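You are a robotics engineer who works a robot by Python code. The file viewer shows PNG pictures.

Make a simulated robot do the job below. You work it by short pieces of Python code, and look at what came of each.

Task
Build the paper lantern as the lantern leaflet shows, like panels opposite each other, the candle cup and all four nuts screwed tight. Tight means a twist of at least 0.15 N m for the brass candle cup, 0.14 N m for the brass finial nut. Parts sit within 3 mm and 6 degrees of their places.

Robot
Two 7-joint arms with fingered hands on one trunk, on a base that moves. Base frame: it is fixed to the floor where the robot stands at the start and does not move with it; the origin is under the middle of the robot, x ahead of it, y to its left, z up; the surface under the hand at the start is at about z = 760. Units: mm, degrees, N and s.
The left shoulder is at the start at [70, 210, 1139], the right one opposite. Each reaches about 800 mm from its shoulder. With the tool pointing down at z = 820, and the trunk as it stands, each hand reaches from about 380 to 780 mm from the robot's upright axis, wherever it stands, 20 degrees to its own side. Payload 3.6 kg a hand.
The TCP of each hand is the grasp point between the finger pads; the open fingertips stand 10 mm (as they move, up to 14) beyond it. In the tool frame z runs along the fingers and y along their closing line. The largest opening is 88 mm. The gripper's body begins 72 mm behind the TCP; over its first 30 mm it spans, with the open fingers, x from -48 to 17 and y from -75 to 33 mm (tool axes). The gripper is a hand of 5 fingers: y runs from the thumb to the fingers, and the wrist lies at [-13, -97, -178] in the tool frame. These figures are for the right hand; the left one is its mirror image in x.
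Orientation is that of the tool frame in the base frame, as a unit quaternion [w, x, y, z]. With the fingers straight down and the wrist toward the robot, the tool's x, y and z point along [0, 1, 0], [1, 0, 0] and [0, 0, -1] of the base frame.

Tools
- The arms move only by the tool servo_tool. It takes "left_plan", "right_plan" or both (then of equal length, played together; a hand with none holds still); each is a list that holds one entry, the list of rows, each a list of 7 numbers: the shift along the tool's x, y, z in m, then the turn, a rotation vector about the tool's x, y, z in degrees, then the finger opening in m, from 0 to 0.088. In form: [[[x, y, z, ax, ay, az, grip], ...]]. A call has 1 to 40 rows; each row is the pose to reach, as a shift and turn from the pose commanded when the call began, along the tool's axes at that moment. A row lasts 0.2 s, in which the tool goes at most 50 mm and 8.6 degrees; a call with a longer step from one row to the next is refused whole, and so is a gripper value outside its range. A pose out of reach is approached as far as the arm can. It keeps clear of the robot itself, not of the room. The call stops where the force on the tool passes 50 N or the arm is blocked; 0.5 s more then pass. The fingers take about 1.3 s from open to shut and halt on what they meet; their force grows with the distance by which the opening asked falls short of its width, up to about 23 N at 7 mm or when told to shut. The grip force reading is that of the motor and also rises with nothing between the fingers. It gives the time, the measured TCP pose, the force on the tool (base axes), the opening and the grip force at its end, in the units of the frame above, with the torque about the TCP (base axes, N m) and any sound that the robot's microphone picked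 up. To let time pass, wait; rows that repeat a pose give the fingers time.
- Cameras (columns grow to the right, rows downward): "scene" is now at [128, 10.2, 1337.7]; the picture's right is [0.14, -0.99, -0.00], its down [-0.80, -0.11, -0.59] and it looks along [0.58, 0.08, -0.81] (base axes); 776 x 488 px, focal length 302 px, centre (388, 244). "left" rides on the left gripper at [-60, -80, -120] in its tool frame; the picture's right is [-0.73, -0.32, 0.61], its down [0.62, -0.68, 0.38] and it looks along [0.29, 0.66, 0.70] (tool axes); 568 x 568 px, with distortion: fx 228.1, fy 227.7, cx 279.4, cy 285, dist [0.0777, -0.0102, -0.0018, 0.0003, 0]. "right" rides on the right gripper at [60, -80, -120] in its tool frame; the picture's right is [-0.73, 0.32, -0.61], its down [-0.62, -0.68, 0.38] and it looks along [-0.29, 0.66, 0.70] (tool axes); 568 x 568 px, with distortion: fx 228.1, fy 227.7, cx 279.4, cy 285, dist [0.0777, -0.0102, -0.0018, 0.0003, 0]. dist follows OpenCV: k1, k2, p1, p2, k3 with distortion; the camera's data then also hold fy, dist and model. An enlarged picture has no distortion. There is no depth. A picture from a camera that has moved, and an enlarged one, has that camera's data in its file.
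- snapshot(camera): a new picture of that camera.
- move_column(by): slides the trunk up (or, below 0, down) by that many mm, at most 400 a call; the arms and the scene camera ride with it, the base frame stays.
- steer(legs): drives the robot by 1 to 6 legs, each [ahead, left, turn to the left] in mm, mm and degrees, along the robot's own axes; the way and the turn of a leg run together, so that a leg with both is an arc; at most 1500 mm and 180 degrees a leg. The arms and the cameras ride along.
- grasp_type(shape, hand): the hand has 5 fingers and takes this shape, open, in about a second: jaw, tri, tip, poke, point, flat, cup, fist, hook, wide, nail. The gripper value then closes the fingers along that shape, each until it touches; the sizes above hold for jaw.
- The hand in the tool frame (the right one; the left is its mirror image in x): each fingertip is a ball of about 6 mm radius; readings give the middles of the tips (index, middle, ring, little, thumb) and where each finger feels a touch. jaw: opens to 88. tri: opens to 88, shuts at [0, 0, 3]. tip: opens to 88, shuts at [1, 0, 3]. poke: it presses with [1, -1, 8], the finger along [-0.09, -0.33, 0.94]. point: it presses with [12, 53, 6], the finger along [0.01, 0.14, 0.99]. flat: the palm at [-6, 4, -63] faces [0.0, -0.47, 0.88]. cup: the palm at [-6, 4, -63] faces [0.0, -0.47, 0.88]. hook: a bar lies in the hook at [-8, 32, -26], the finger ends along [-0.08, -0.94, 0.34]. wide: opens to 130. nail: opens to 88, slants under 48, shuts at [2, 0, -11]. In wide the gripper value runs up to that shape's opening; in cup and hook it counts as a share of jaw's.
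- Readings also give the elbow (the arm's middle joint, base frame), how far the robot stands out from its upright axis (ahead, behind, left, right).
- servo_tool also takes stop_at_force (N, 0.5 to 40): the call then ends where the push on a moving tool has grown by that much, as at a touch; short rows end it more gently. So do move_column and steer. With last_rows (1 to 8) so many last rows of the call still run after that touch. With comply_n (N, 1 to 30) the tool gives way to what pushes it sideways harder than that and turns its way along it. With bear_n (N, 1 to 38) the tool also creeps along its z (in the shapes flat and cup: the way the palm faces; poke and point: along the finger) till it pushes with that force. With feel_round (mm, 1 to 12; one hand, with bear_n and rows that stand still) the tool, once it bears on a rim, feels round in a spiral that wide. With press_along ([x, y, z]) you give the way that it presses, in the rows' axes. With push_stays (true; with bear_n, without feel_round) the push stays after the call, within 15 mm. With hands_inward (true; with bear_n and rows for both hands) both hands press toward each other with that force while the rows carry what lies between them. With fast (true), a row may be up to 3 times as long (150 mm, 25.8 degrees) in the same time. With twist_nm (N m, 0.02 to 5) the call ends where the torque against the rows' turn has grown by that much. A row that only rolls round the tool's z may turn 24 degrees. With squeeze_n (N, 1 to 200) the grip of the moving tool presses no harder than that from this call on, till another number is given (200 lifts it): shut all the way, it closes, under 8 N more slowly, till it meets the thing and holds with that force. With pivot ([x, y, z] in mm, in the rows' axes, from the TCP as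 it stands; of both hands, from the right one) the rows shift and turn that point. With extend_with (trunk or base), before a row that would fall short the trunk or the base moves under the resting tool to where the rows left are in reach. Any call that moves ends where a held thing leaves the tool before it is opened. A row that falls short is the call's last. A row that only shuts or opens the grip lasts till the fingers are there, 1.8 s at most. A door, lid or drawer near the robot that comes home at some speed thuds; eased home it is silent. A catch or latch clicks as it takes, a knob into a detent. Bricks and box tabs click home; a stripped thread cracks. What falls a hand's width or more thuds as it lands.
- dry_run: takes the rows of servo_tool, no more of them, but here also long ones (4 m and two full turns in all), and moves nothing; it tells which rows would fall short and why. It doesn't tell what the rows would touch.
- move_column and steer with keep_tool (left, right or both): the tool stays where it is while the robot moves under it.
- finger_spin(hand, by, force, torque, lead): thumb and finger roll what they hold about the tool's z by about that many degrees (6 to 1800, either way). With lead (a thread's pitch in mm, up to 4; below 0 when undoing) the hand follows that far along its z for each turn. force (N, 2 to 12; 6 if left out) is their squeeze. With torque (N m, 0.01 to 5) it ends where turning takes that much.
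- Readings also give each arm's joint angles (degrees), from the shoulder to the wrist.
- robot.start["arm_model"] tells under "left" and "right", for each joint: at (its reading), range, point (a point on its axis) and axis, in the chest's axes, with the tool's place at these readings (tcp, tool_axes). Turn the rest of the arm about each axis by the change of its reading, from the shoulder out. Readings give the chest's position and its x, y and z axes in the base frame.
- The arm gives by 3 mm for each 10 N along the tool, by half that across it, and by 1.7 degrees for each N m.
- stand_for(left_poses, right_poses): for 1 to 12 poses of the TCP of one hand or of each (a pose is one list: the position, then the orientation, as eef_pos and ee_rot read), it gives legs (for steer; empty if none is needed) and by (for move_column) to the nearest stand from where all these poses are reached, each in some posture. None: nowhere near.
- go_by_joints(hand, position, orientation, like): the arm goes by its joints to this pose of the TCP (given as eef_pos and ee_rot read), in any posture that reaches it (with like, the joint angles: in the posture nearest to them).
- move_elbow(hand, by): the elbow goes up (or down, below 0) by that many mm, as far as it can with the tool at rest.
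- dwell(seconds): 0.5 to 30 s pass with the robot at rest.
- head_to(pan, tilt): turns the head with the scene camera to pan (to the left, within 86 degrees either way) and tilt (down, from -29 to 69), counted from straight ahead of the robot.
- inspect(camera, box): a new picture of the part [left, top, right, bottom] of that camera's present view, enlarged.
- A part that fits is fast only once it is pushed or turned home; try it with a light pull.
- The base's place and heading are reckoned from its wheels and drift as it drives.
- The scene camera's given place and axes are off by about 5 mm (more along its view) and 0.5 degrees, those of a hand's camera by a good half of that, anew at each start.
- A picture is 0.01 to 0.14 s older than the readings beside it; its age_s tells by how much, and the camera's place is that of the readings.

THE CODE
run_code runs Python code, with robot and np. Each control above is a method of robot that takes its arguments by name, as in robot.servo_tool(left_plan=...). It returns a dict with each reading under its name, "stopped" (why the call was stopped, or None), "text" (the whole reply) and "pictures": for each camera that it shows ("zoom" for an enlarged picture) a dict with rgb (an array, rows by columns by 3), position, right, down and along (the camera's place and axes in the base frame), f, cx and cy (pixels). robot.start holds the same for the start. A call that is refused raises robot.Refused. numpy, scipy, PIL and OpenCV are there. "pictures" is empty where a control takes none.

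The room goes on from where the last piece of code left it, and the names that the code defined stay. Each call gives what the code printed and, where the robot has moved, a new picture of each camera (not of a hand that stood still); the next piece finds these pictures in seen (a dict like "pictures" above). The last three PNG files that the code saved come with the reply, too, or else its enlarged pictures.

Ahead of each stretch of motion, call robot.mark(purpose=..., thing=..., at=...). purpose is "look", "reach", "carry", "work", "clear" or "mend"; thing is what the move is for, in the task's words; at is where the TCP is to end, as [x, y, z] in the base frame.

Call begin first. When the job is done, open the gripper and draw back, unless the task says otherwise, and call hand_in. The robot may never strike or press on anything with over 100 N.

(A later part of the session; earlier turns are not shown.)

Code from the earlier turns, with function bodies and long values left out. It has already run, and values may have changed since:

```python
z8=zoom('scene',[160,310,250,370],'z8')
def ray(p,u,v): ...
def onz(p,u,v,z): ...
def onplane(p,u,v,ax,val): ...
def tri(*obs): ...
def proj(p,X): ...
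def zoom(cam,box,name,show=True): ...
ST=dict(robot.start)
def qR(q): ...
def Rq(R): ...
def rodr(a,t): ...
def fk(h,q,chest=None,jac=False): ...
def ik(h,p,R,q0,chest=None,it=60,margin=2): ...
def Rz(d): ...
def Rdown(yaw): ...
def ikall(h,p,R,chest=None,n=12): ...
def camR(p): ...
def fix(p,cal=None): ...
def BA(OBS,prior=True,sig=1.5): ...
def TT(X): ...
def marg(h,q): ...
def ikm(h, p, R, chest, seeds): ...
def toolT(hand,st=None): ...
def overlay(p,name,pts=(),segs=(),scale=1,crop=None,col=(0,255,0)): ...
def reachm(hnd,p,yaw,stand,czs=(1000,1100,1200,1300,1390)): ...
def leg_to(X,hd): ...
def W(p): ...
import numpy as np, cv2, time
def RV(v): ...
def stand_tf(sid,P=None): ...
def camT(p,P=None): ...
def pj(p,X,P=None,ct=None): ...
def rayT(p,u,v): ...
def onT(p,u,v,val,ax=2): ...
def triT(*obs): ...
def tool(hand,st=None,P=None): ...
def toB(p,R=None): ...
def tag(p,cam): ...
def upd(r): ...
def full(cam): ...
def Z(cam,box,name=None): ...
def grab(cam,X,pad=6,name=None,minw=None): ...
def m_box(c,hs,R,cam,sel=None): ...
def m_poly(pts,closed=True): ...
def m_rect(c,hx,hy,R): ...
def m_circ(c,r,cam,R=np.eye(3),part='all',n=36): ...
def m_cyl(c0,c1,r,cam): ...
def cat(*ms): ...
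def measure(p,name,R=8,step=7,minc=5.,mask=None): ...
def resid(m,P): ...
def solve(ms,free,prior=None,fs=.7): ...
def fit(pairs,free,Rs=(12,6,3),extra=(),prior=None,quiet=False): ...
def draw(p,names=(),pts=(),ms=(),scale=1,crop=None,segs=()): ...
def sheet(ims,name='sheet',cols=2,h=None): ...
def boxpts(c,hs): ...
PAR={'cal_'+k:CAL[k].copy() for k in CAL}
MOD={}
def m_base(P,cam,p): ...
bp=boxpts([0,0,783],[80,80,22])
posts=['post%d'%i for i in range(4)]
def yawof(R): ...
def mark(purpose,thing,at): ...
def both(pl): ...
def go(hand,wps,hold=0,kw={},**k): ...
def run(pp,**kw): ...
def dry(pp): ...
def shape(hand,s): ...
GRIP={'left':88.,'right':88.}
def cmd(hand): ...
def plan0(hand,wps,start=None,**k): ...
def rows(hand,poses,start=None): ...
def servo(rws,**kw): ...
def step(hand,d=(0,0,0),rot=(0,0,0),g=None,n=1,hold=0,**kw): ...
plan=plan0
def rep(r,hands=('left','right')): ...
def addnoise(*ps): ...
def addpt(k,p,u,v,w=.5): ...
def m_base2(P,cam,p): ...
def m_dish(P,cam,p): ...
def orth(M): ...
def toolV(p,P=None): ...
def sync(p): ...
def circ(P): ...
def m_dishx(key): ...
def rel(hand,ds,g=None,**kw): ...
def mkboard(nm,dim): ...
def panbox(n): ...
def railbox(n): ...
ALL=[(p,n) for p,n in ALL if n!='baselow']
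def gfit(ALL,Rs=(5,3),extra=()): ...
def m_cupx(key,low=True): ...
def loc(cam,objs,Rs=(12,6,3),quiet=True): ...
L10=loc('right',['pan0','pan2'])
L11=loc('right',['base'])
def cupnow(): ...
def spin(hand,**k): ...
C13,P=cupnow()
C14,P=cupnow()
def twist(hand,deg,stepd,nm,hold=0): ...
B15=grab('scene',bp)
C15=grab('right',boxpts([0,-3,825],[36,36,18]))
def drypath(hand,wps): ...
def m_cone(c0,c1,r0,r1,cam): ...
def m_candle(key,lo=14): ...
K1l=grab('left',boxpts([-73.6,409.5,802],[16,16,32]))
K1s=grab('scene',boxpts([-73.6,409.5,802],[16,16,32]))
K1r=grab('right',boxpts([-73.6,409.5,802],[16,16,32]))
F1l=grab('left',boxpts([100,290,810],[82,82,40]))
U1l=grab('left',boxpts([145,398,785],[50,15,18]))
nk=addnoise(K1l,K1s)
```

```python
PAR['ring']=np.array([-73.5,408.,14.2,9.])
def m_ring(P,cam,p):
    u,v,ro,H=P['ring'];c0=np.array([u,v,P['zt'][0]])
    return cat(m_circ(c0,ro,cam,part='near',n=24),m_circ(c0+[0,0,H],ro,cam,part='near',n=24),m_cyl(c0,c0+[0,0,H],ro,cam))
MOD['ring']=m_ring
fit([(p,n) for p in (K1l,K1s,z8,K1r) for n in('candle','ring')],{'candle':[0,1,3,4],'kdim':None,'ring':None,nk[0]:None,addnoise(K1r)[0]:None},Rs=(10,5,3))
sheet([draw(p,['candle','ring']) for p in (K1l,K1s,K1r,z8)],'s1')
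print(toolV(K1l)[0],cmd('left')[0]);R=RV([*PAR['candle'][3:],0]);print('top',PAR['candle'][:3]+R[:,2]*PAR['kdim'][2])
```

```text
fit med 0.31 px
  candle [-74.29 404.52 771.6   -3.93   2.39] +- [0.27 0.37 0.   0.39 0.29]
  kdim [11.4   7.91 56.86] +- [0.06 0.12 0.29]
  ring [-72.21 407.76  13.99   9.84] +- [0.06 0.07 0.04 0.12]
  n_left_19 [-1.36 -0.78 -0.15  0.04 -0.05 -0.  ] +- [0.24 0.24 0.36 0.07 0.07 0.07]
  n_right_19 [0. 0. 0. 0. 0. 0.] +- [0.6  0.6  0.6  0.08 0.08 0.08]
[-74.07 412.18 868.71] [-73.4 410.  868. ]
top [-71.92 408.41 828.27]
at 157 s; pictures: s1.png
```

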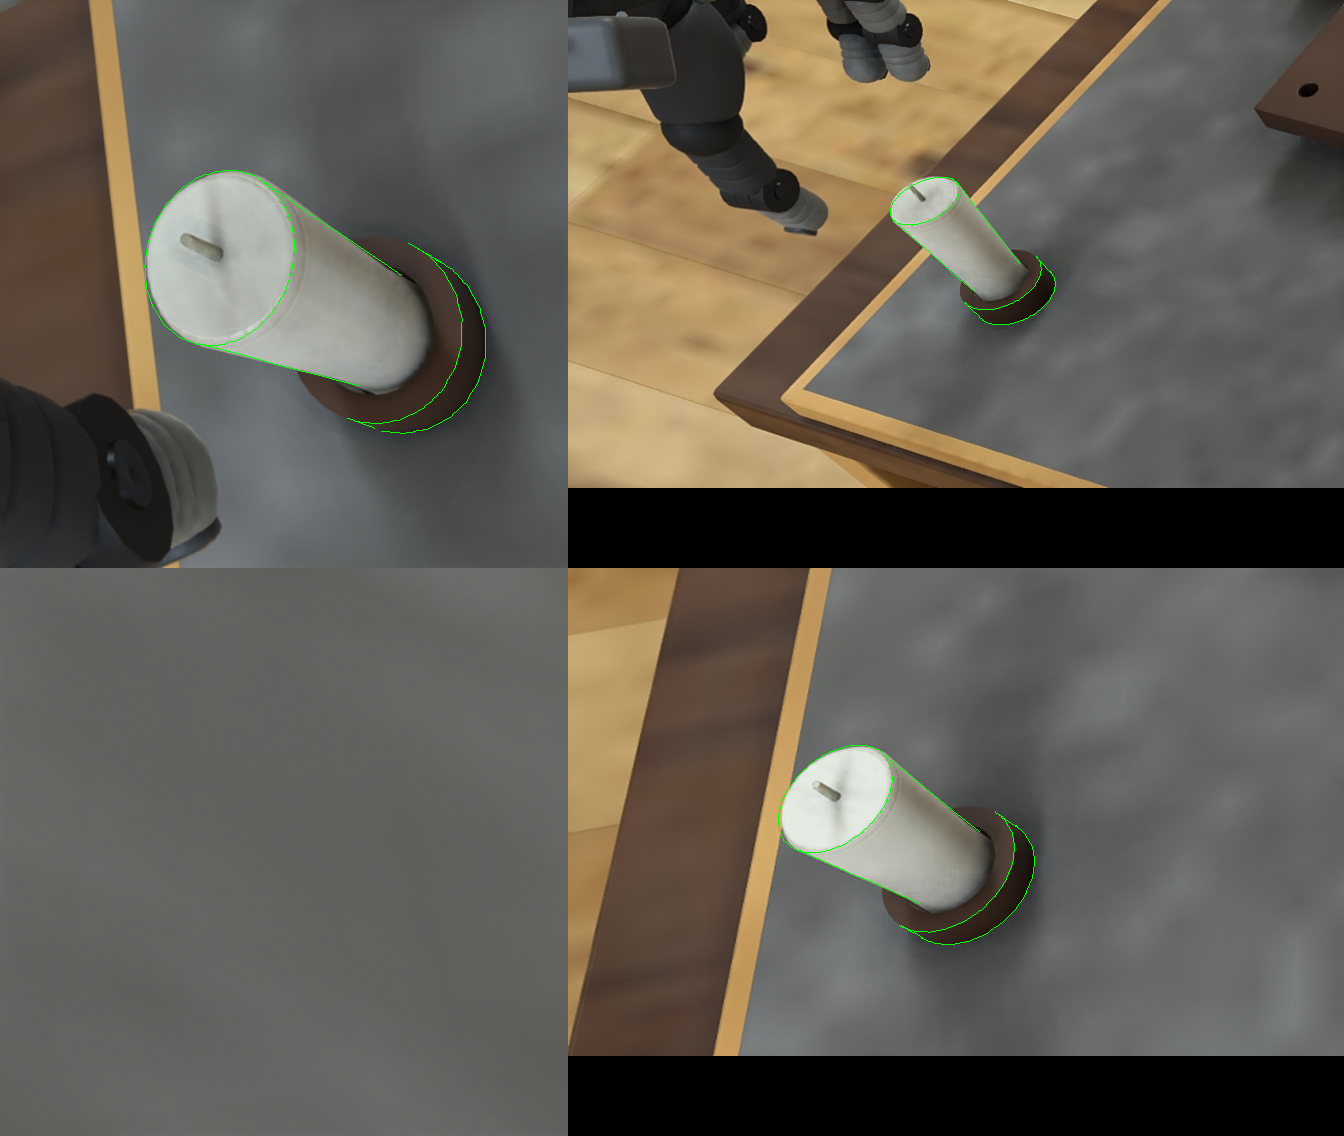

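```python
p0=cmd('right')[0]
mark('clear','candle cup',(130,-210,1000))
ps=plan('right',[(p0+[0,0,60],None,44),(p0+[20,-50,150],30,44),((130,-210,1000),15,44)],v=40,rnd=20)
r=run({'right':[(p0,cmd('right')[1],44)]+ps})
sync(K1l)
mark('reach','candle',(-72.5,407.8,820))
r=go('left',[((-72.5,407.8,845),20,44),((-72.5,407.8,820),20,42)],v=18)
K2l=grab('left',boxpts([-72,408,802],[16,16,32]));nk=addnoise(K2l)
fit([(K2l,'candle'),(K2l,'ring')],nk,Rs=(12,6,3));print(toolV(K2l)[0])
sheet([draw(K2l,['candle','ring'])],'s1')
```

```text
t 161.1 stopped: None
  > right joints allow a turn about the tool's z of: [80.0, -110.0]
  right T [ 130.53 -209.65  999.8 ] yaw 14.8 z [-0.001, 0.004, -1.0] F [0.22 0.03 1.4 ] M [ 0.02 -0.02  0.02] w 43.4 gf 0.0 q [111.5, 38.3, -108.6, 108.4, 68.8, -65.0, 72.7] chest z 1134.1
   read-cmd [ 0.53  0.35 -0.2   0.25  0.07 -0.2 ]
visual-cmd [-0.67  2.18  0.71] [ 0.14 -0.39  0.04]
t 162.6 stopped: None
  > left joints allow a turn about the tool's z of: [0.0, -120.0]
  left T [-74.6  406.74 818.9 ] yaw 19.9 z [-0.003, -0.003, -1.0] F [-0.83 -0.56  0.3 ] M [ 0.01 -0.    0.  ] w 40.8 gf 0.1 q [78.8, 90.2, -103.9, 92.4, 74.0, -29.5, 22.9] chest z 1134.1
   read-cmd [-2.1  -1.06 -1.1  -0.16  0.16 -0.08]
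fit med 0.37 px
  n_left_21 [-0.51 -0.55  2.4   0.09 -0.12  0.02] +- [0.19 0.18 0.22 0.06 0.07 0.07]
[-73.2  408.66 819.54]
at 163 s; pictures: scene, right, left, s1.png
```

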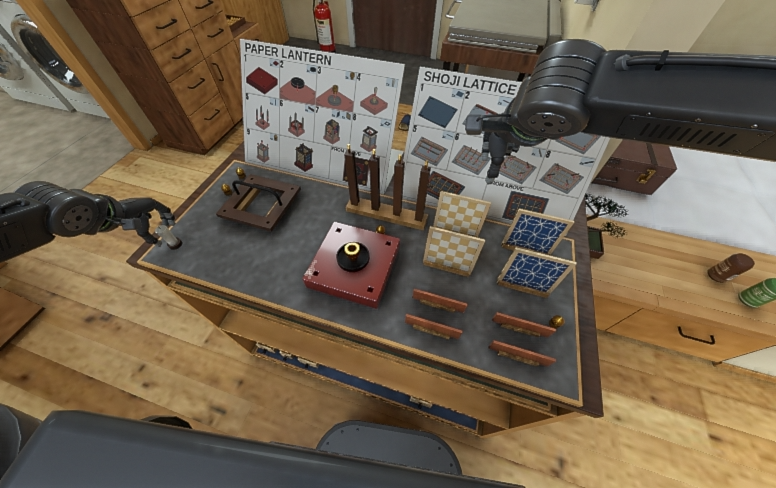

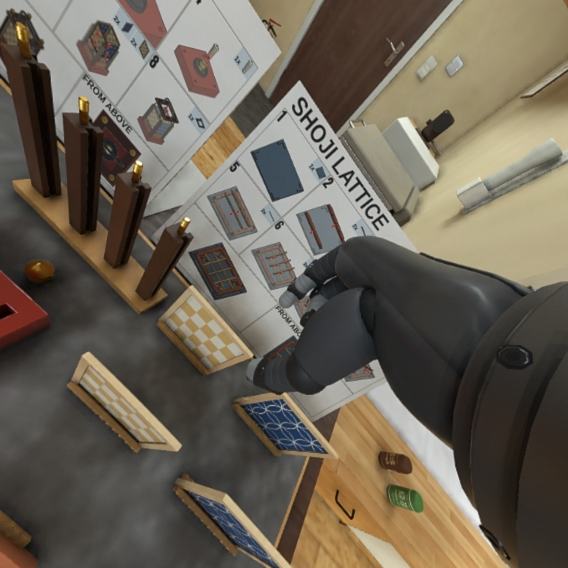

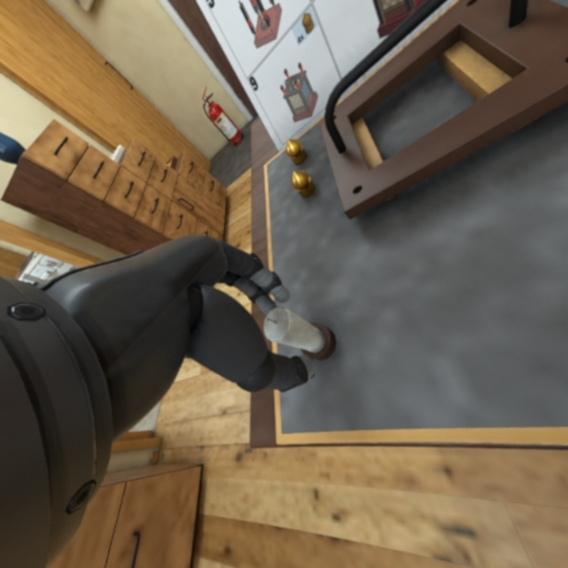

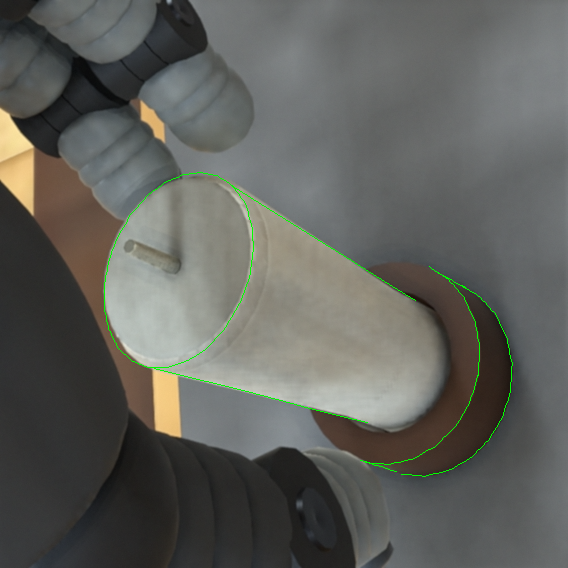

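```python
r=rel('left',[(.3,-.4,0,10)],squeeze_n=8);print(ST['left_fingertips'])
mark('carry','candle',(-.5,-3,878))
p0=cmd('left')[0]
pp={'left':plan('left',[(p0+[0,0,35],20,None),(p0+[8,-40,85],18,None),((-1,30,912),0,None),((-.7,-3,908),0,None),((-.7,-3,898),0,None)],v=36,rnd=9)}
dry(pp);r=run(pp)
L=loc('left',['base']);Ls=loc('scene',['base']);P,R=toolV(L['base']);print(P)
K3l=grab('left',boxpts(P+[0,0,-28],[16,16,42]));K3s=grab('scene',boxpts(P+[0,0,-28],[16,16,42]))
PAR['candle']=np.r_[P+[.7,0,-48],0,0];MOD['candleF']=m_candle('candle',0);PAR['kdim']=np.array([11.4,8.5,57])
sheet([draw(K3l,['candleF','cupT']),draw(K3s,['candleF','cupT'])],'s1')
```

```text
t 164.1 stopped: None
  > left_touch: [[-5.0, 9.1, 2.6], [5.0, 9.8, 3.6], -, -, [-0.4, -10.9, 1.4]]
  > left joints allow a turn about the tool's z of: [0.0, -120.0]
  left T [-73.35 405.77 819.6 ] yaw 19.9 z [-0.003, -0.003, -1.0] F [ 0.77  0.37 -0.5 ] M [-0.01  0.    0.04] w 19.1 gf 5.5 q [78.8, 90.0, -103.9, 92.4, 73.7, -29.5, 23.3] chest z 1134.1
   read-cmd [-1.15 -1.63 -0.4  -0.16  0.16 -0.08]
[[-7.2, 13.4, 2.9], [7.2, 14.4, 2.7], [20.7, -5.9, -50.8], [29.6, -7.0, -54.6], [0.6, -15.3, 2.0]]
dry: every row is in reach
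left fingertips at the last pose, as now bent (base frame): [[469.0, -13.0, 895.0], [464.0, 0.0, 895.0], [441.0, 6.0, 949.0], [437.0, 15.0, 953.0], [439.0, -16.0, 896.0]]
t 168.7 stopped: None
  > left_touch: [[-4.8, 9.1, 2.5], [3.3, 9.6, 3.7], -, -, [0.2, -10.7, 2.2]]
  > left joints allow a turn about the tool's z of: [160.0, -120.0]
  left T [ -3.7   -5.01 897.1 ] yaw -0.2 z [-0.004, -0.005, -1.0] F [-0.29 -0.22  0.2 ] M [-0.    0.02 -0.01] w 15.6 gf 6.2 q [83.1, 51.4, -94.9, 130.5, 44.1, -73.6, 76.5] chest z 1134.8
   read-cmd [-3.   -2.01 -0.9  -0.29  0.21 -0.19]
loc left [-0.37 -0.24 -0.99  0.01 -0.01  0.  ] +- [0.31 0.28 0.2  0.06 0.07 0.06] med 0.21 inl 0.99
loc scene [ 0.28 -0.09 -0.45  0.01 -0.01  0.01] +- [0.48 0.48 0.43 0.04 0.04 0.06] med 0.18 inl 0.99
[ -2.93  -5.08 898.29]
at 169 s; pictures: scene, left, s1.png
```

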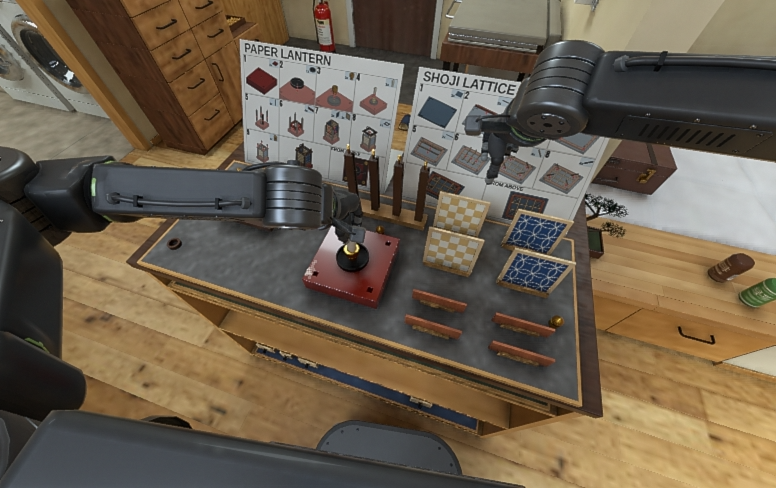

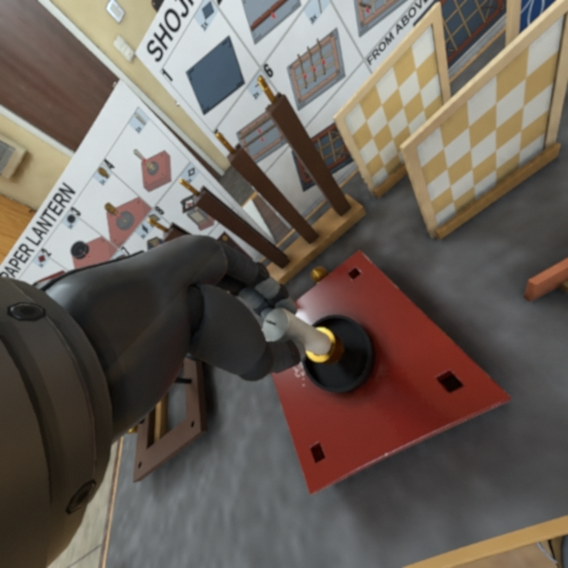

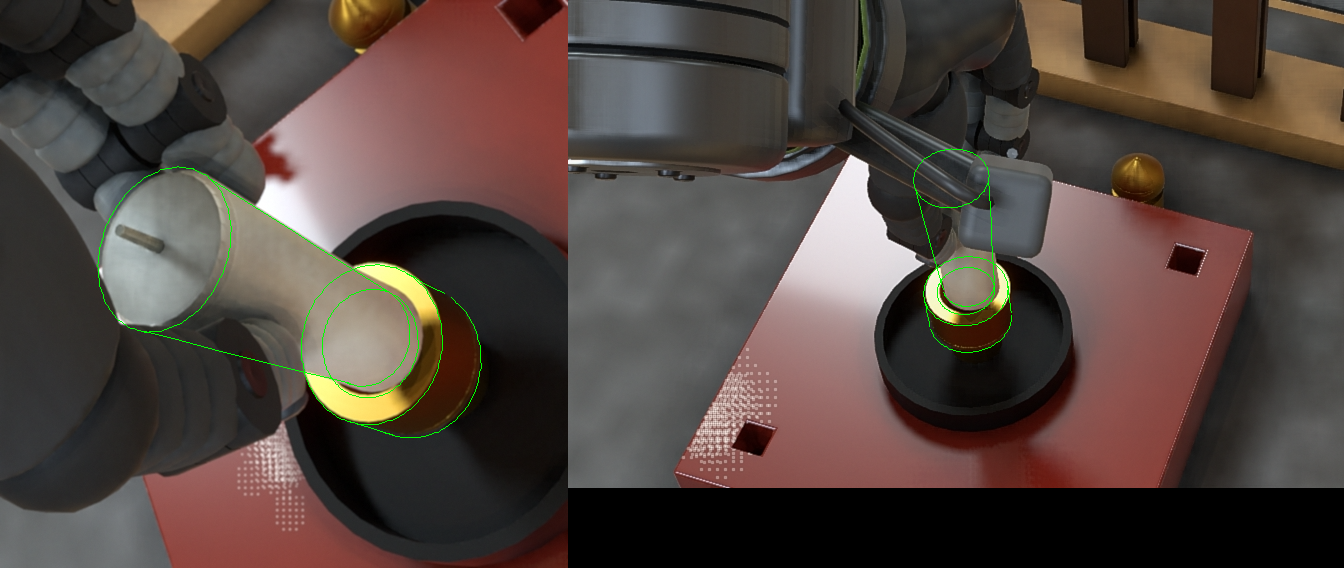

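```python
def m_candle2(P,cam,p):
    key='candle';c0=P[key][:3];R=RV([P[key][3],P[key][4],0]);rt,rb,H=P['kdim'];n=R[:,2];ra=lambda h:rb+(rt-rb)*h/H
    L=[m_cone(c0+n*3,c0+n*24,ra(3),ra(24),cam),m_circ(c0,rb,cam,R,part='near',n=24)]
    if p is None or p['cam']!='scene':
        A,B,V=m_cone(c0+n*24,c0+n*54,ra(24),ra(54),cam);V=V.copy();V[np.argmin(A[:,0])]=False
        L+=[(A,B,V),m_circ(c0+n*H,rt,cam,R,n=24,part='far')]
    return cat(*L)
MOD['candle2']=m_candle2
pr={'candle':(np.r_[P+[0,0,-48],0,0],[5,5,.7,3,3]),'kdim':(np.array([11.4,8.5,57]),[.1,.6,.5])}
m_=fit([(K3l,'candle2'),(K3s,'candle2')],['candle','kdim'],Rs=(10,5,3),prior=pr)
fit([(K3l,'cupT'),(K3s,'cupT')],{'cup':[0,1,2]},Rs=(4,3))
R=RV([*PAR['candle'][3:],0]);print('at grip',PAR['candle'][:3]+R[:,2]*45,P)
sheet([draw(K3l,['candle2'],ms=m_),draw(K3s,['candle2'],ms=m_)],'s1')
```

```text
fit med 0.51 px
  candle [ -4.15  -7.07 850.87  -1.58   1.03] +- [0.29 0.21 0.54 0.39 0.53]
  kdim [11.39  8.51 57.14] +- [0.08 0.09 0.45]
fit med 0.32 px
  cup [ -0.52  -3.47 813.56  -0.09  -0.14] +- [0.18 0.14 0.41 0.   0.  ]
at grip [ -3.35  -5.83 895.84] [ -2.93  -5.08 898.29]
at 169 s; pictures: s1.png
```

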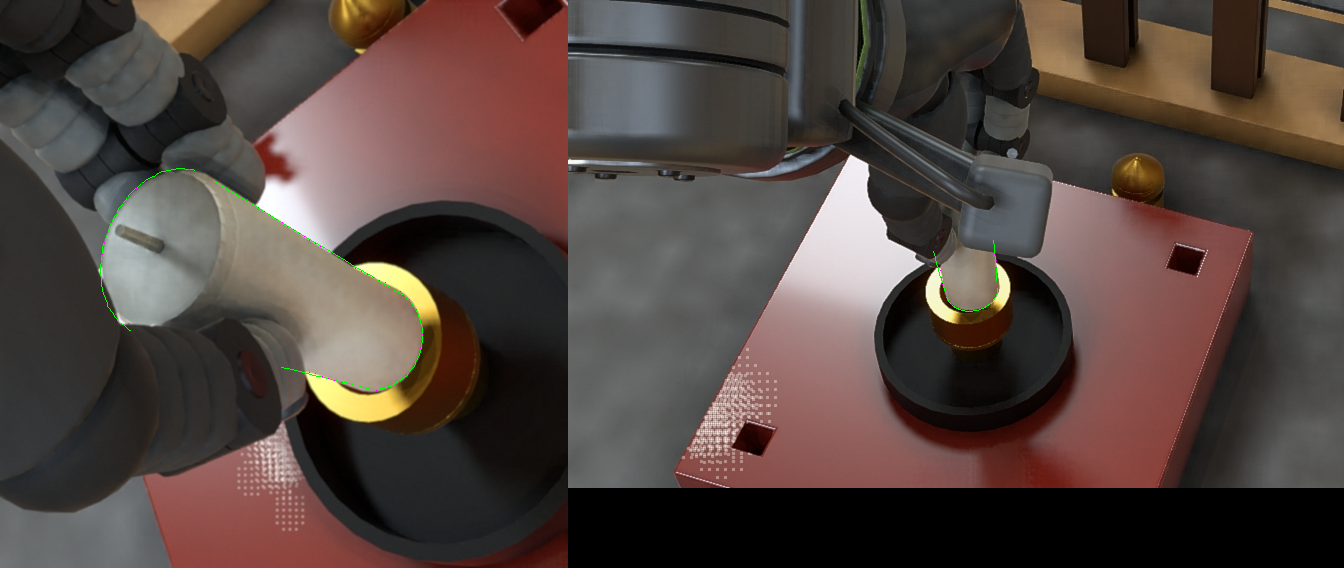

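```python
sync(K3l)
r=rel('left',[(2.5,2.4,-1),(3.6,3.4,-3),(3.6,3.4,-6),(3.6,3.4,-9),(3.5,3.2,-13),(3.4,3,-17),(3.3,2.9,-20),(3.3,2.9,-22.5),(3.3,2.9,-25)],stop_at_force=3)
L=loc('left',['base']);P,R=toolV(L['base']);print(P)
K4l=grab('left',boxpts(P+[0,0,-24],[16,16,38]))
PAR['candle'][:3]=P+[-1,-1.5,-47.4]
sheet([draw(K4l,['candle2','cupT'])],'s1')
```

```text
visual-cmd [-2.23 -2.08  0.29] [-0.26  0.18 -0.07]
t 171.2 stopped: stopped in row 9 (left hand): the force on the tool changed by as much as was asked; the commanded pose now lies on the row's line, as far along as the tool got
  > left_touch: [[-5.0, 8.6, 2.8], [5.4, 9.9, 3.5], -, -, [-1.2, -11.3, 1.7]]
  > left joints allow a turn about the tool's z of: [170.0, -120.0]
  > stopped in row 9 (left hand): the force on the tool changed by as much as was asked; the commanded pose now lies on the row's line, as far along as the tool got
  left T [ -1.03  -2.25 877.  ] yaw -0.2 z [-0.004, -0.005, -1.0] F [ 0.03  0.09 -0.4 ] M [ 0.02 -0.02 -0.02] w 15.6 gf 6.8 q [80.9, 51.1, -97.2, 128.5, 40.4, -71.0, 77.1] chest z 1138.8
loc left [-0.22  0.75 -0.33 -0.04 -0.02  0.01] +- [0.29 0.25 0.18 0.06 0.07 0.06] med 0.22 inl 0.98
[  0.53  -1.69 876.99]
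at 171 s; pictures: scene, left, s1.png
```

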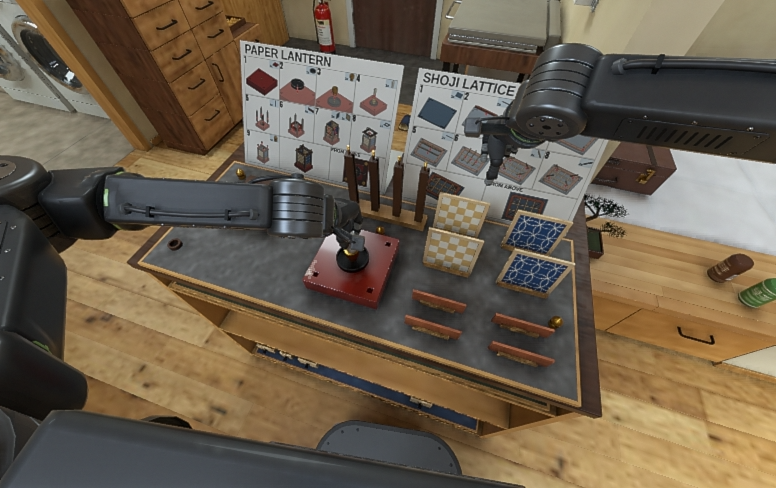

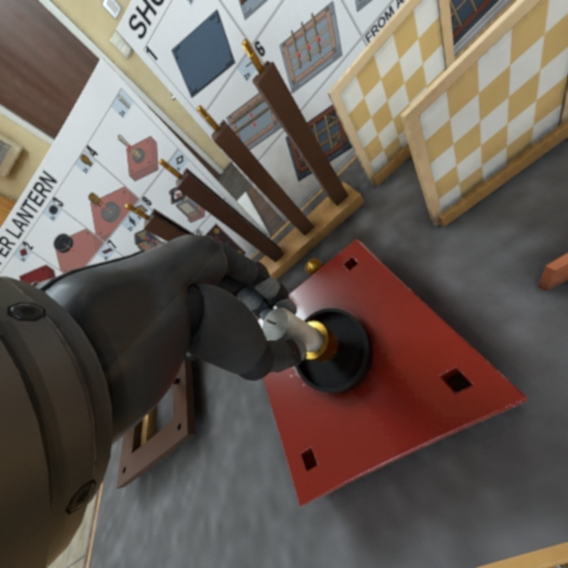

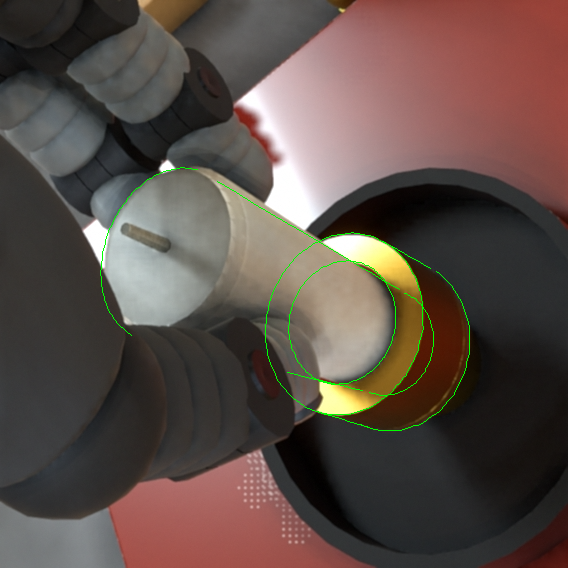

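```python
C13['gamma']=.5
segs=[]
for dpt in [14.5]:
    A,B,V=m_circ([-.71,-3.02,812.68+31.55-dpt],9.5,np.zeros(3));segs+=list(zip(A,B))[::2]
PL=loc('left',posts[1:]);PR_=loc('right',posts)
RK=grab('right',boxpts([166,-100,780],[18,22,14]));RK['gamma']=.7
sheet([draw(C13,segs=segs),draw(RK,['post3']),draw(PR_['post3'],['post3']),draw(PL['post2'],['post2'])],'s1')
```

```text
loc left [-0.33  0.53 -0.51 -0.03  0.01 -0.08] +- [0.29 0.28 0.17 0.06 0.05 0.05] med 0.22 inl 0.86
loc right [ 1.31  0.14  1.9   0.01 -0.08 -0.02] +- [0.1  0.2  0.2  0.05 0.02 0.03] med 0.24 inl 0.92
at 171 s; pictures: s1.png
```

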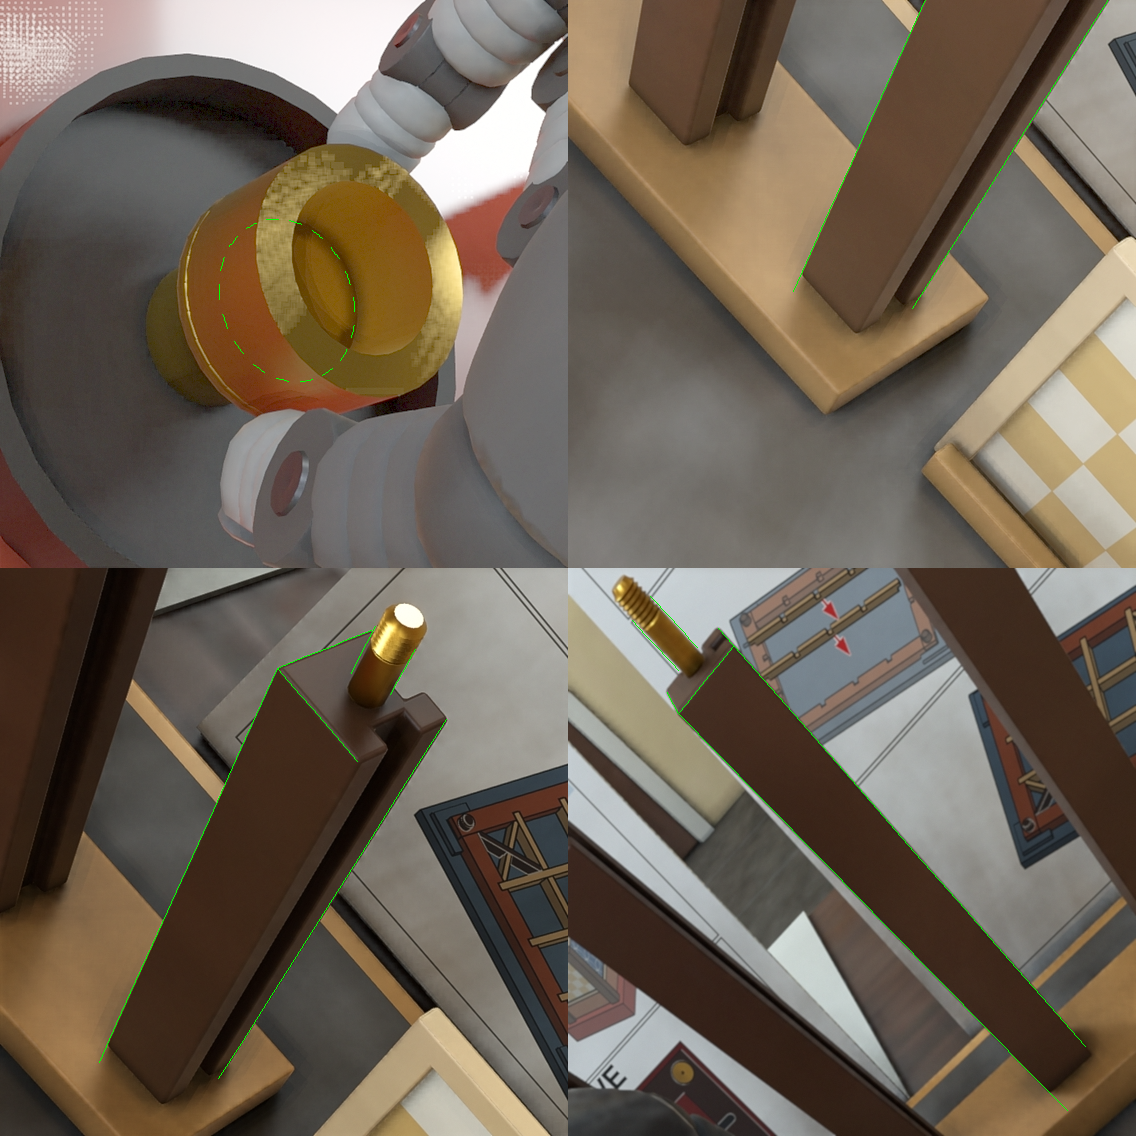

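```python
print('shoulder',onT(RK,290,332,165.8-8.7,ax=0),onT(RK,236,274,165.8-8.7,ax=0),'rack corner',onT(RK,261,412,771.6),onT(RK,261,385,783))
src4=r'''
def segdist(o,X,a,b):
    """distance between the sight lines o->X (N) and the segment a-b, by sampling the segment"""
    d=X-o;L=np.linalg.norm(d,axis=1);d=d/L[:,None];best=np.full(len(X),1e9)
    for t in np.linspace(0,1,max(2,int(np.linalg.norm(b-a)/10))):
        c=a+(b-a)*t-o;s=np.clip(d@c,0,L-6);best=np.minimum(best,np.linalg.norm(c-d*s[:,None],axis=1))
    return best
def capsules(st,own=None):
    C=[];Rs,ts=stand_tf(st['sid'])
    for h in('left','right'):
        P,R=tool(h,st);sx=1 if h=='right' else -1;f=lambda x,y,z:P+R@np.array([x*sx,y,z],float)
        el=Rs@np.array(st[h+'_elbow'],float)+ts;tp=[P+R@np.array(t) for t in st[h+'_fingertips']]
        thb=f(-2,-42,-72);tm=(thb+tp[4])/2+R@np.array([0,-7,0.])
        C+=[(thb,tm,16),(tm,tp[4]+R@np.array([0,-3,3.]),10),(f(-12,-45,-105),f(-12,5,-75),27)]
        if h!=own:
            C+=[(el,f(-13,-97,-178),58),(f(-13,-97,-178),f(-13,-60,-130),48),(f(60,-80,-125),f(10,-85,-140),22)]
            C+=[(f(-3,25,-60),tp[0],12),(f(-12,25,-60),tp[1],12)]
    return C
def robmask(p,X,u):
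    if 'st' not in p: return np.ones(len(X),bool)
    o=camT(p)[0];ok=np.ones(len(X),bool)
    if '_caps' not in p:p['_caps']=capsules(p['st'],p['cam'])
    for a,b,r in p['_caps']:ok&=segdist(o,X,a,b)>r
    return ok
_measure=measure
def measure(p,name,R=8,**k): return _measure(p,name,R,mask=robmask,**k)
PLEN=153.
def poseR(x): return RV([x[4],x[5],0])@Rz(x[3])
def m_post6(key):
    def f_(P,cam,p):
        x=P[key];R=poseR(x);c0=x[:3];hw=P['pdim'][0];L=P['plen'][0];hh=L/2
        sel=lambda ax,s,sil:(ax==2 and sil) or (ax!=2 and (s[0]<0 or s[1]>0))
        return cat(m_box(c0+R@[0,0,hh],[hw,hw,hh],R,cam,sel),m_cyl(c0+R@[0,0,L+3],c0+R@[0,0,L+15],3,cam))
    return f_
'''
exec(src4);open('vis.py','a').write(src4)
p0=cmd('left')[0];R0_=cmd('left')[1]
mark('clear','candle',p0+[0,0,40])
r=rel('left',[(0,0,0,38),(0,0,8,38),(0,0,28,38)])
mark('reach','post',(165.4,5.8,923))
pp={'left':plan('left',[((40,0,960),0,38),((120,4,985),0,38),((165.4,5.8,982),0,38),((165.4,5.8,955),0,38)],v=36,rnd=10)}
dry(pp);r=run(pp)
L=loc('left',['post1','post2','post3']);print(toolV(L['post1'])[0])
KS=grab('scene',boxpts([0,-3,850],[35,35,45]))
sheet([draw(L['post1'],['post1']),draw(KS,['cupT'])],'s1')
```

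```text
shoulder [ 157.1  -111.47  789.38] [157.1  -94.31 788.64] rack corner [ 147.07 -120.11  771.6 ] [ 147.26 -116.88  783.  ]
t 173.6 stopped: None
  > left joints allow a turn about the tool's z of: [160.0, -120.0]
  left T [ -1.14  -1.04 904.5 ] yaw -0.2 z [-0.004, -0.005, -1.0] F [-1.45  0.4  -0.2 ] M [-0.01  0.03 -0.01] w 37.3 gf 0.0 q [83.6, 51.7, -94.8, 129.9, 45.0, -73.1, 75.6] chest z 1138.8
   read-cmd [-0.11  1.2  -0.5   0.    0.    0.  ]
dry: every row is in reach
left fingertips at the last pose, as now bent (base frame): [[636.0, 57.0, 952.0], [631.0, 71.0, 951.0], [597.0, 73.0, 1001.0], [594.0, 81.0, 1008.0], [585.0, 47.0, 952.0]]
t 175.8 stopped: None
  > left joints allow a turn about the tool's z of: [90.0, -80.0]
  left T [166.55   6.36 955.5 ] yaw -0.1 z [0.001, 0.006, -1.0] F [-0.53  0.29 -0.6 ] M [0.   0.01 0.  ] w 37.7 gf 0.1 q [90.4, 33.5, -91.7, 89.3, 61.4, -63.8, 52.5] chest z 1141.5
   read-cmd [ 1.15  0.56  0.5   0.32 -0.05 -0.12]
loc left [ 0.63  0.7  -0.68  0.01  0.23  0.04] +- [0.08 0.08 0.11 0.03 0.03 0.03] med 0.27 inl 0.81
[167.76   5.75 955.24]
at 176 s; pictures: scene, left, s1.png
```

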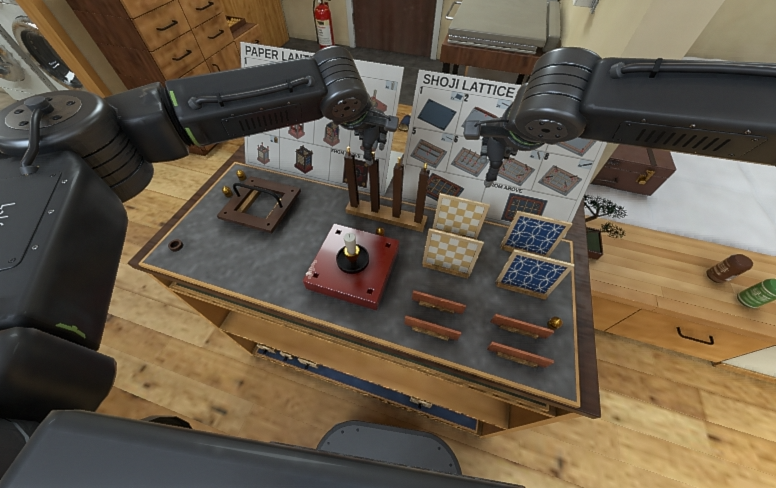

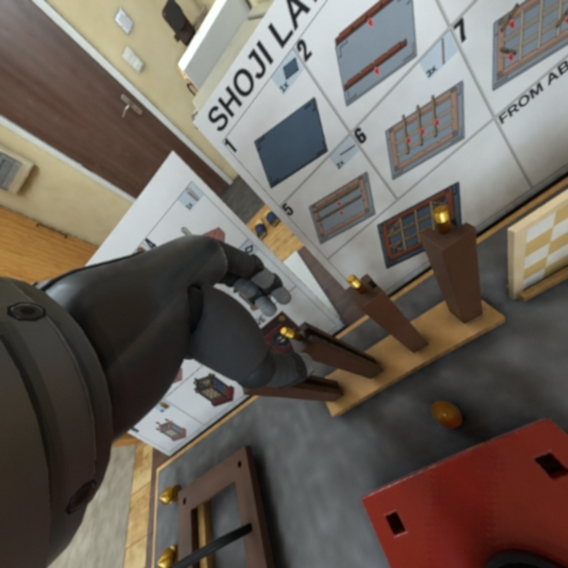

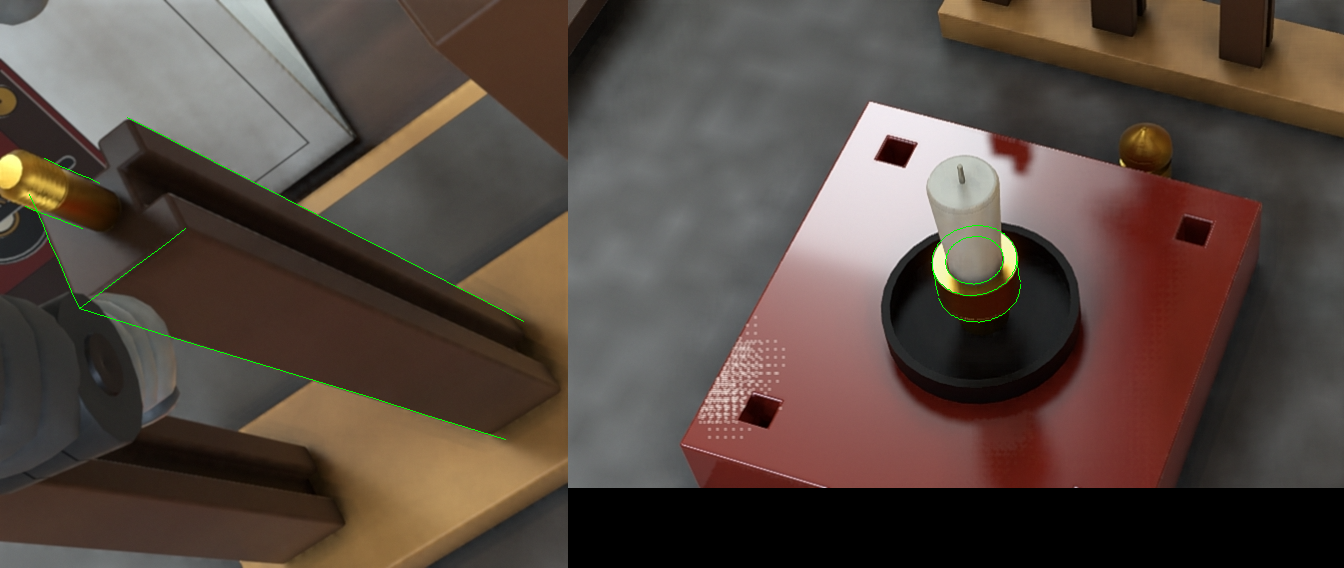

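```python
T1=grab('left',boxpts([165.4,5.8,945],[14,14,16]));T1r=grab('right',boxpts([165.4,5.8,945],[14,14,16]));T1s=grab('scene',boxpts([165.4,5.8,945],[14,14,16]))
tips=[PAR['pt_p%d'%i] for i in(1,2,3,4)];print(tips)
sheet([draw(p,posts,pts=tips) for p in (T1,L['post2'],L['post3'],T1r,T1s)],'s1',cols=3)
```

```text
[array([163.33,  59.29, 957.51]), array([165.61,   5.77, 957.75]), array([165.68, -48.47, 957.56]), array([ 165.04, -102.32,  957.62])]
at 176 s; pictures: s1.png
```

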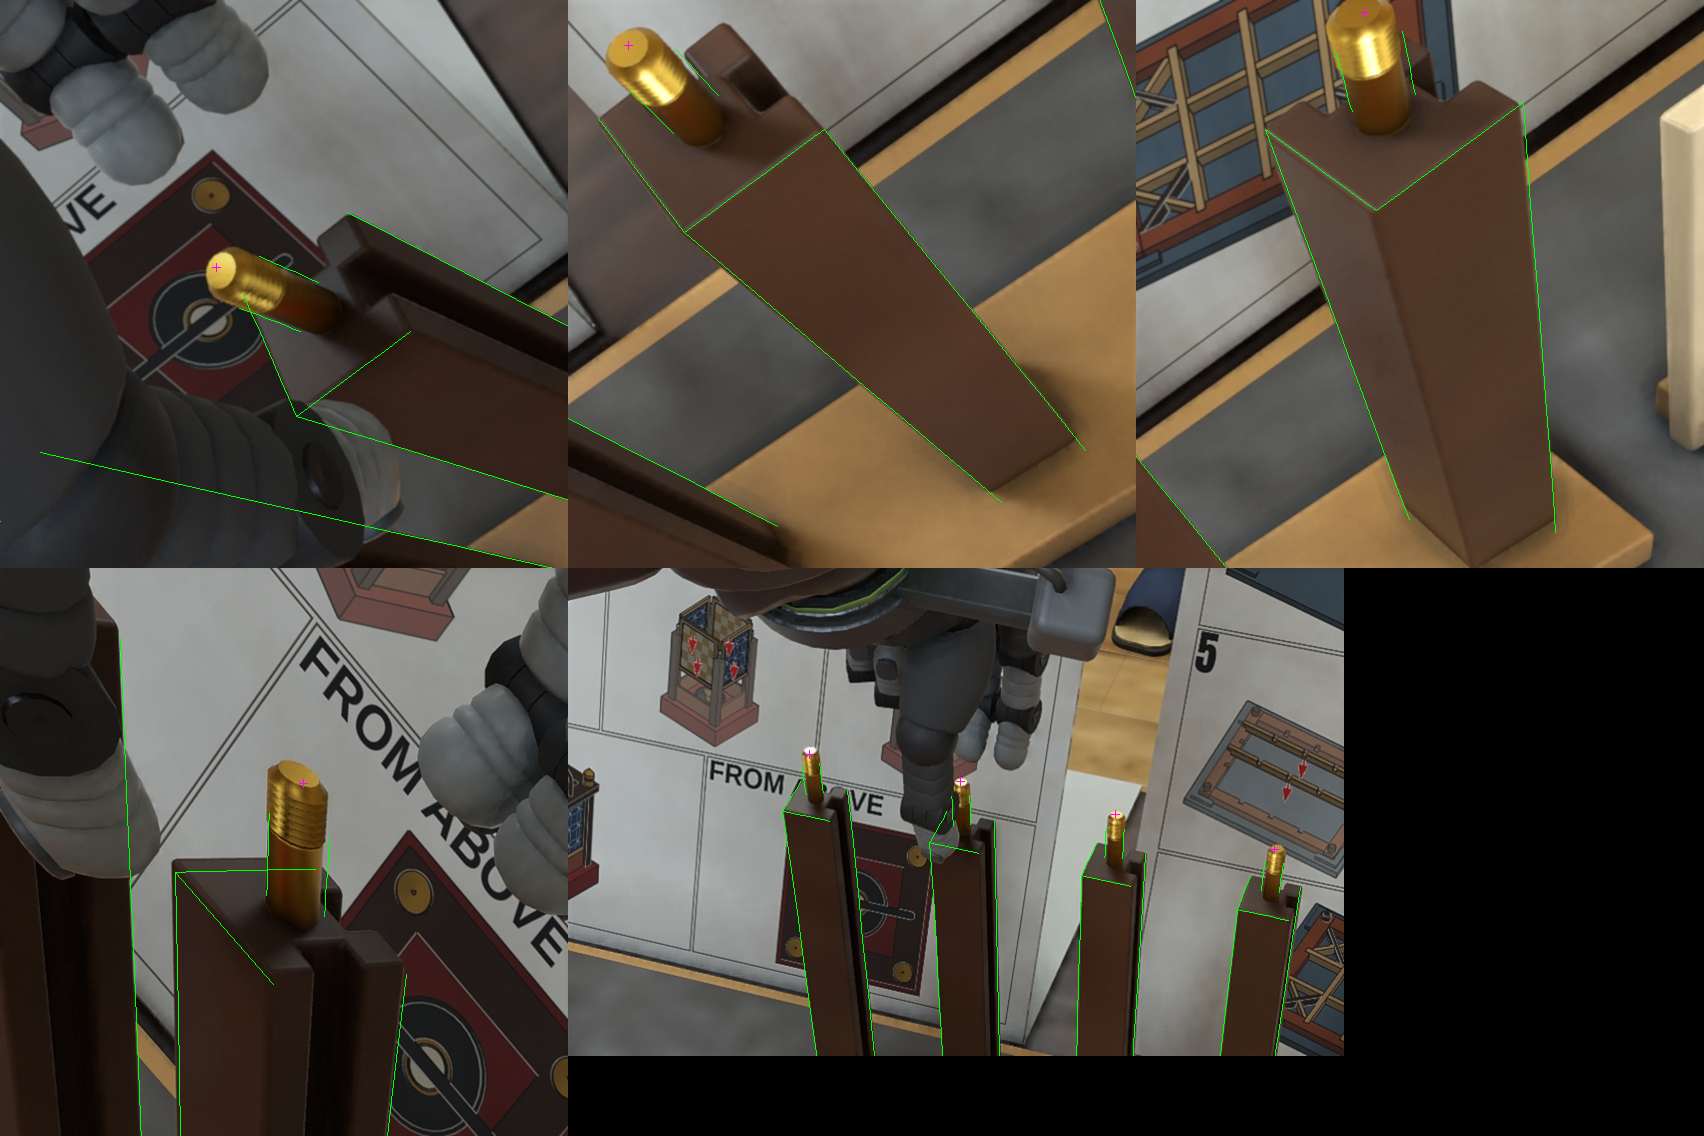

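```python
PAR['plen']=np.array([148.]);PAR['pdim'][2]=789
for dct in (L10,L11,PL,PR_,L):ALL+=[(p,n) for n,p in dct.items()]
L2=loc('right',['post1','post2','post3','pan0','pan1']);ALL+=[(p,n) for n,p in L2.items()]
BL=grab('left',boxpts([40,-3,808],[40,80,2]));ALL.append((BL,'base'))
ms=gfit(ALL,Rs=(4,3))
print(toolV(T1)[0],tool('left')[0],cmd('left')[0])
```

```text
loc right [-1.01  1.38 -0.05 -0.12  0.15  0.19] +- [0.1  0.18 0.08 0.03 0.02 0.02] med 0.39 inl 0.88
time 9.40640115737915
cal_scene [ 4.46 -3.29 -2.95 -0.2   0.15 -0.38] [0.82 0.93 1.28 0.05 0.06 0.07]
cal_left [ 0.33  1.02 -0.38  0.31 -0.11 -0.11] [0.86 0.69 1.02 0.06 0.06 0.06]
cal_right [-1.1  -0.11 -0.7  -0.09 -0.2   0.21] [0.81 0.62 0.98 0.06 0.05 0.06]
stand0 [ 0.23 -3.91  0.45] [0.56 0.56 0.05]
base [ -0.53  -3.09   0.39 809.2 ] [0.55 0.52 0.08 1.25]
pan0 [ 161.29 -192.55    0.47    2.45] [0.45 0.43 0.08 0.05]
pan1 [  60.72 -193.15    0.4     2.61] [0.47 0.44 0.08 0.06]
pan2 [ 162.49 -352.99    0.42    2.4 ] [0.47 0.46 0.08 0.06]
pan3 [  62.   -353.77    0.5     2.5 ] [0.51 0.47 0.09 0.09]
post0 [164.73  60.43   0.54   0.01  -0.04] [0.59 0.54 0.3  0.05 0.07]
post1 [165.16   6.23   0.51  -0.02  -0.09] [0.54 0.5  0.22 0.04 0.06]
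post2 [165.29 -47.97   0.12   0.01  -0.03] [0.51 0.47 0.18 0.04 0.06]
post3 [ 165.78 -102.07    0.37    0.01   -0.07] [0.48 0.45 0.18 0.03 0.06]
rail0 [ -29.46 -193.89    0.46    0.34] [0.51 0.49 0.09 0.26]
rail1 [ -84.88 -194.23    0.46    0.62] [0.54 0.53 0.09 0.3 ]
rail2 [ -28.16 -354.39    0.39    0.11] [0.54 0.52 0.09 0.32]
rail3 [ -83.4  -354.77    0.48    0.15] [0.64 0.57 0.11 0.63]
bdim [78.   58.16  5.26] [0.09 0.07 0.03]
pdim [  8.72 937.52 789.  ] [0.01 1.24 0.  ]
rdim [52.39  2.4  33.68] [0.08 0.01 1.25]
ndim [ 52.48   2.41 114.96] [0.07 0.01 1.24]
noise rms [0.57 0.52 0.59 0.04 0.06 0.06]
[168.05   5.97 955.87] [166.55   6.36 955.5 ] [165.4   5.8 955. ]
at 176 s; pictures: 219_zoom.png, 220_zoom.png, 221_zoom.png
```

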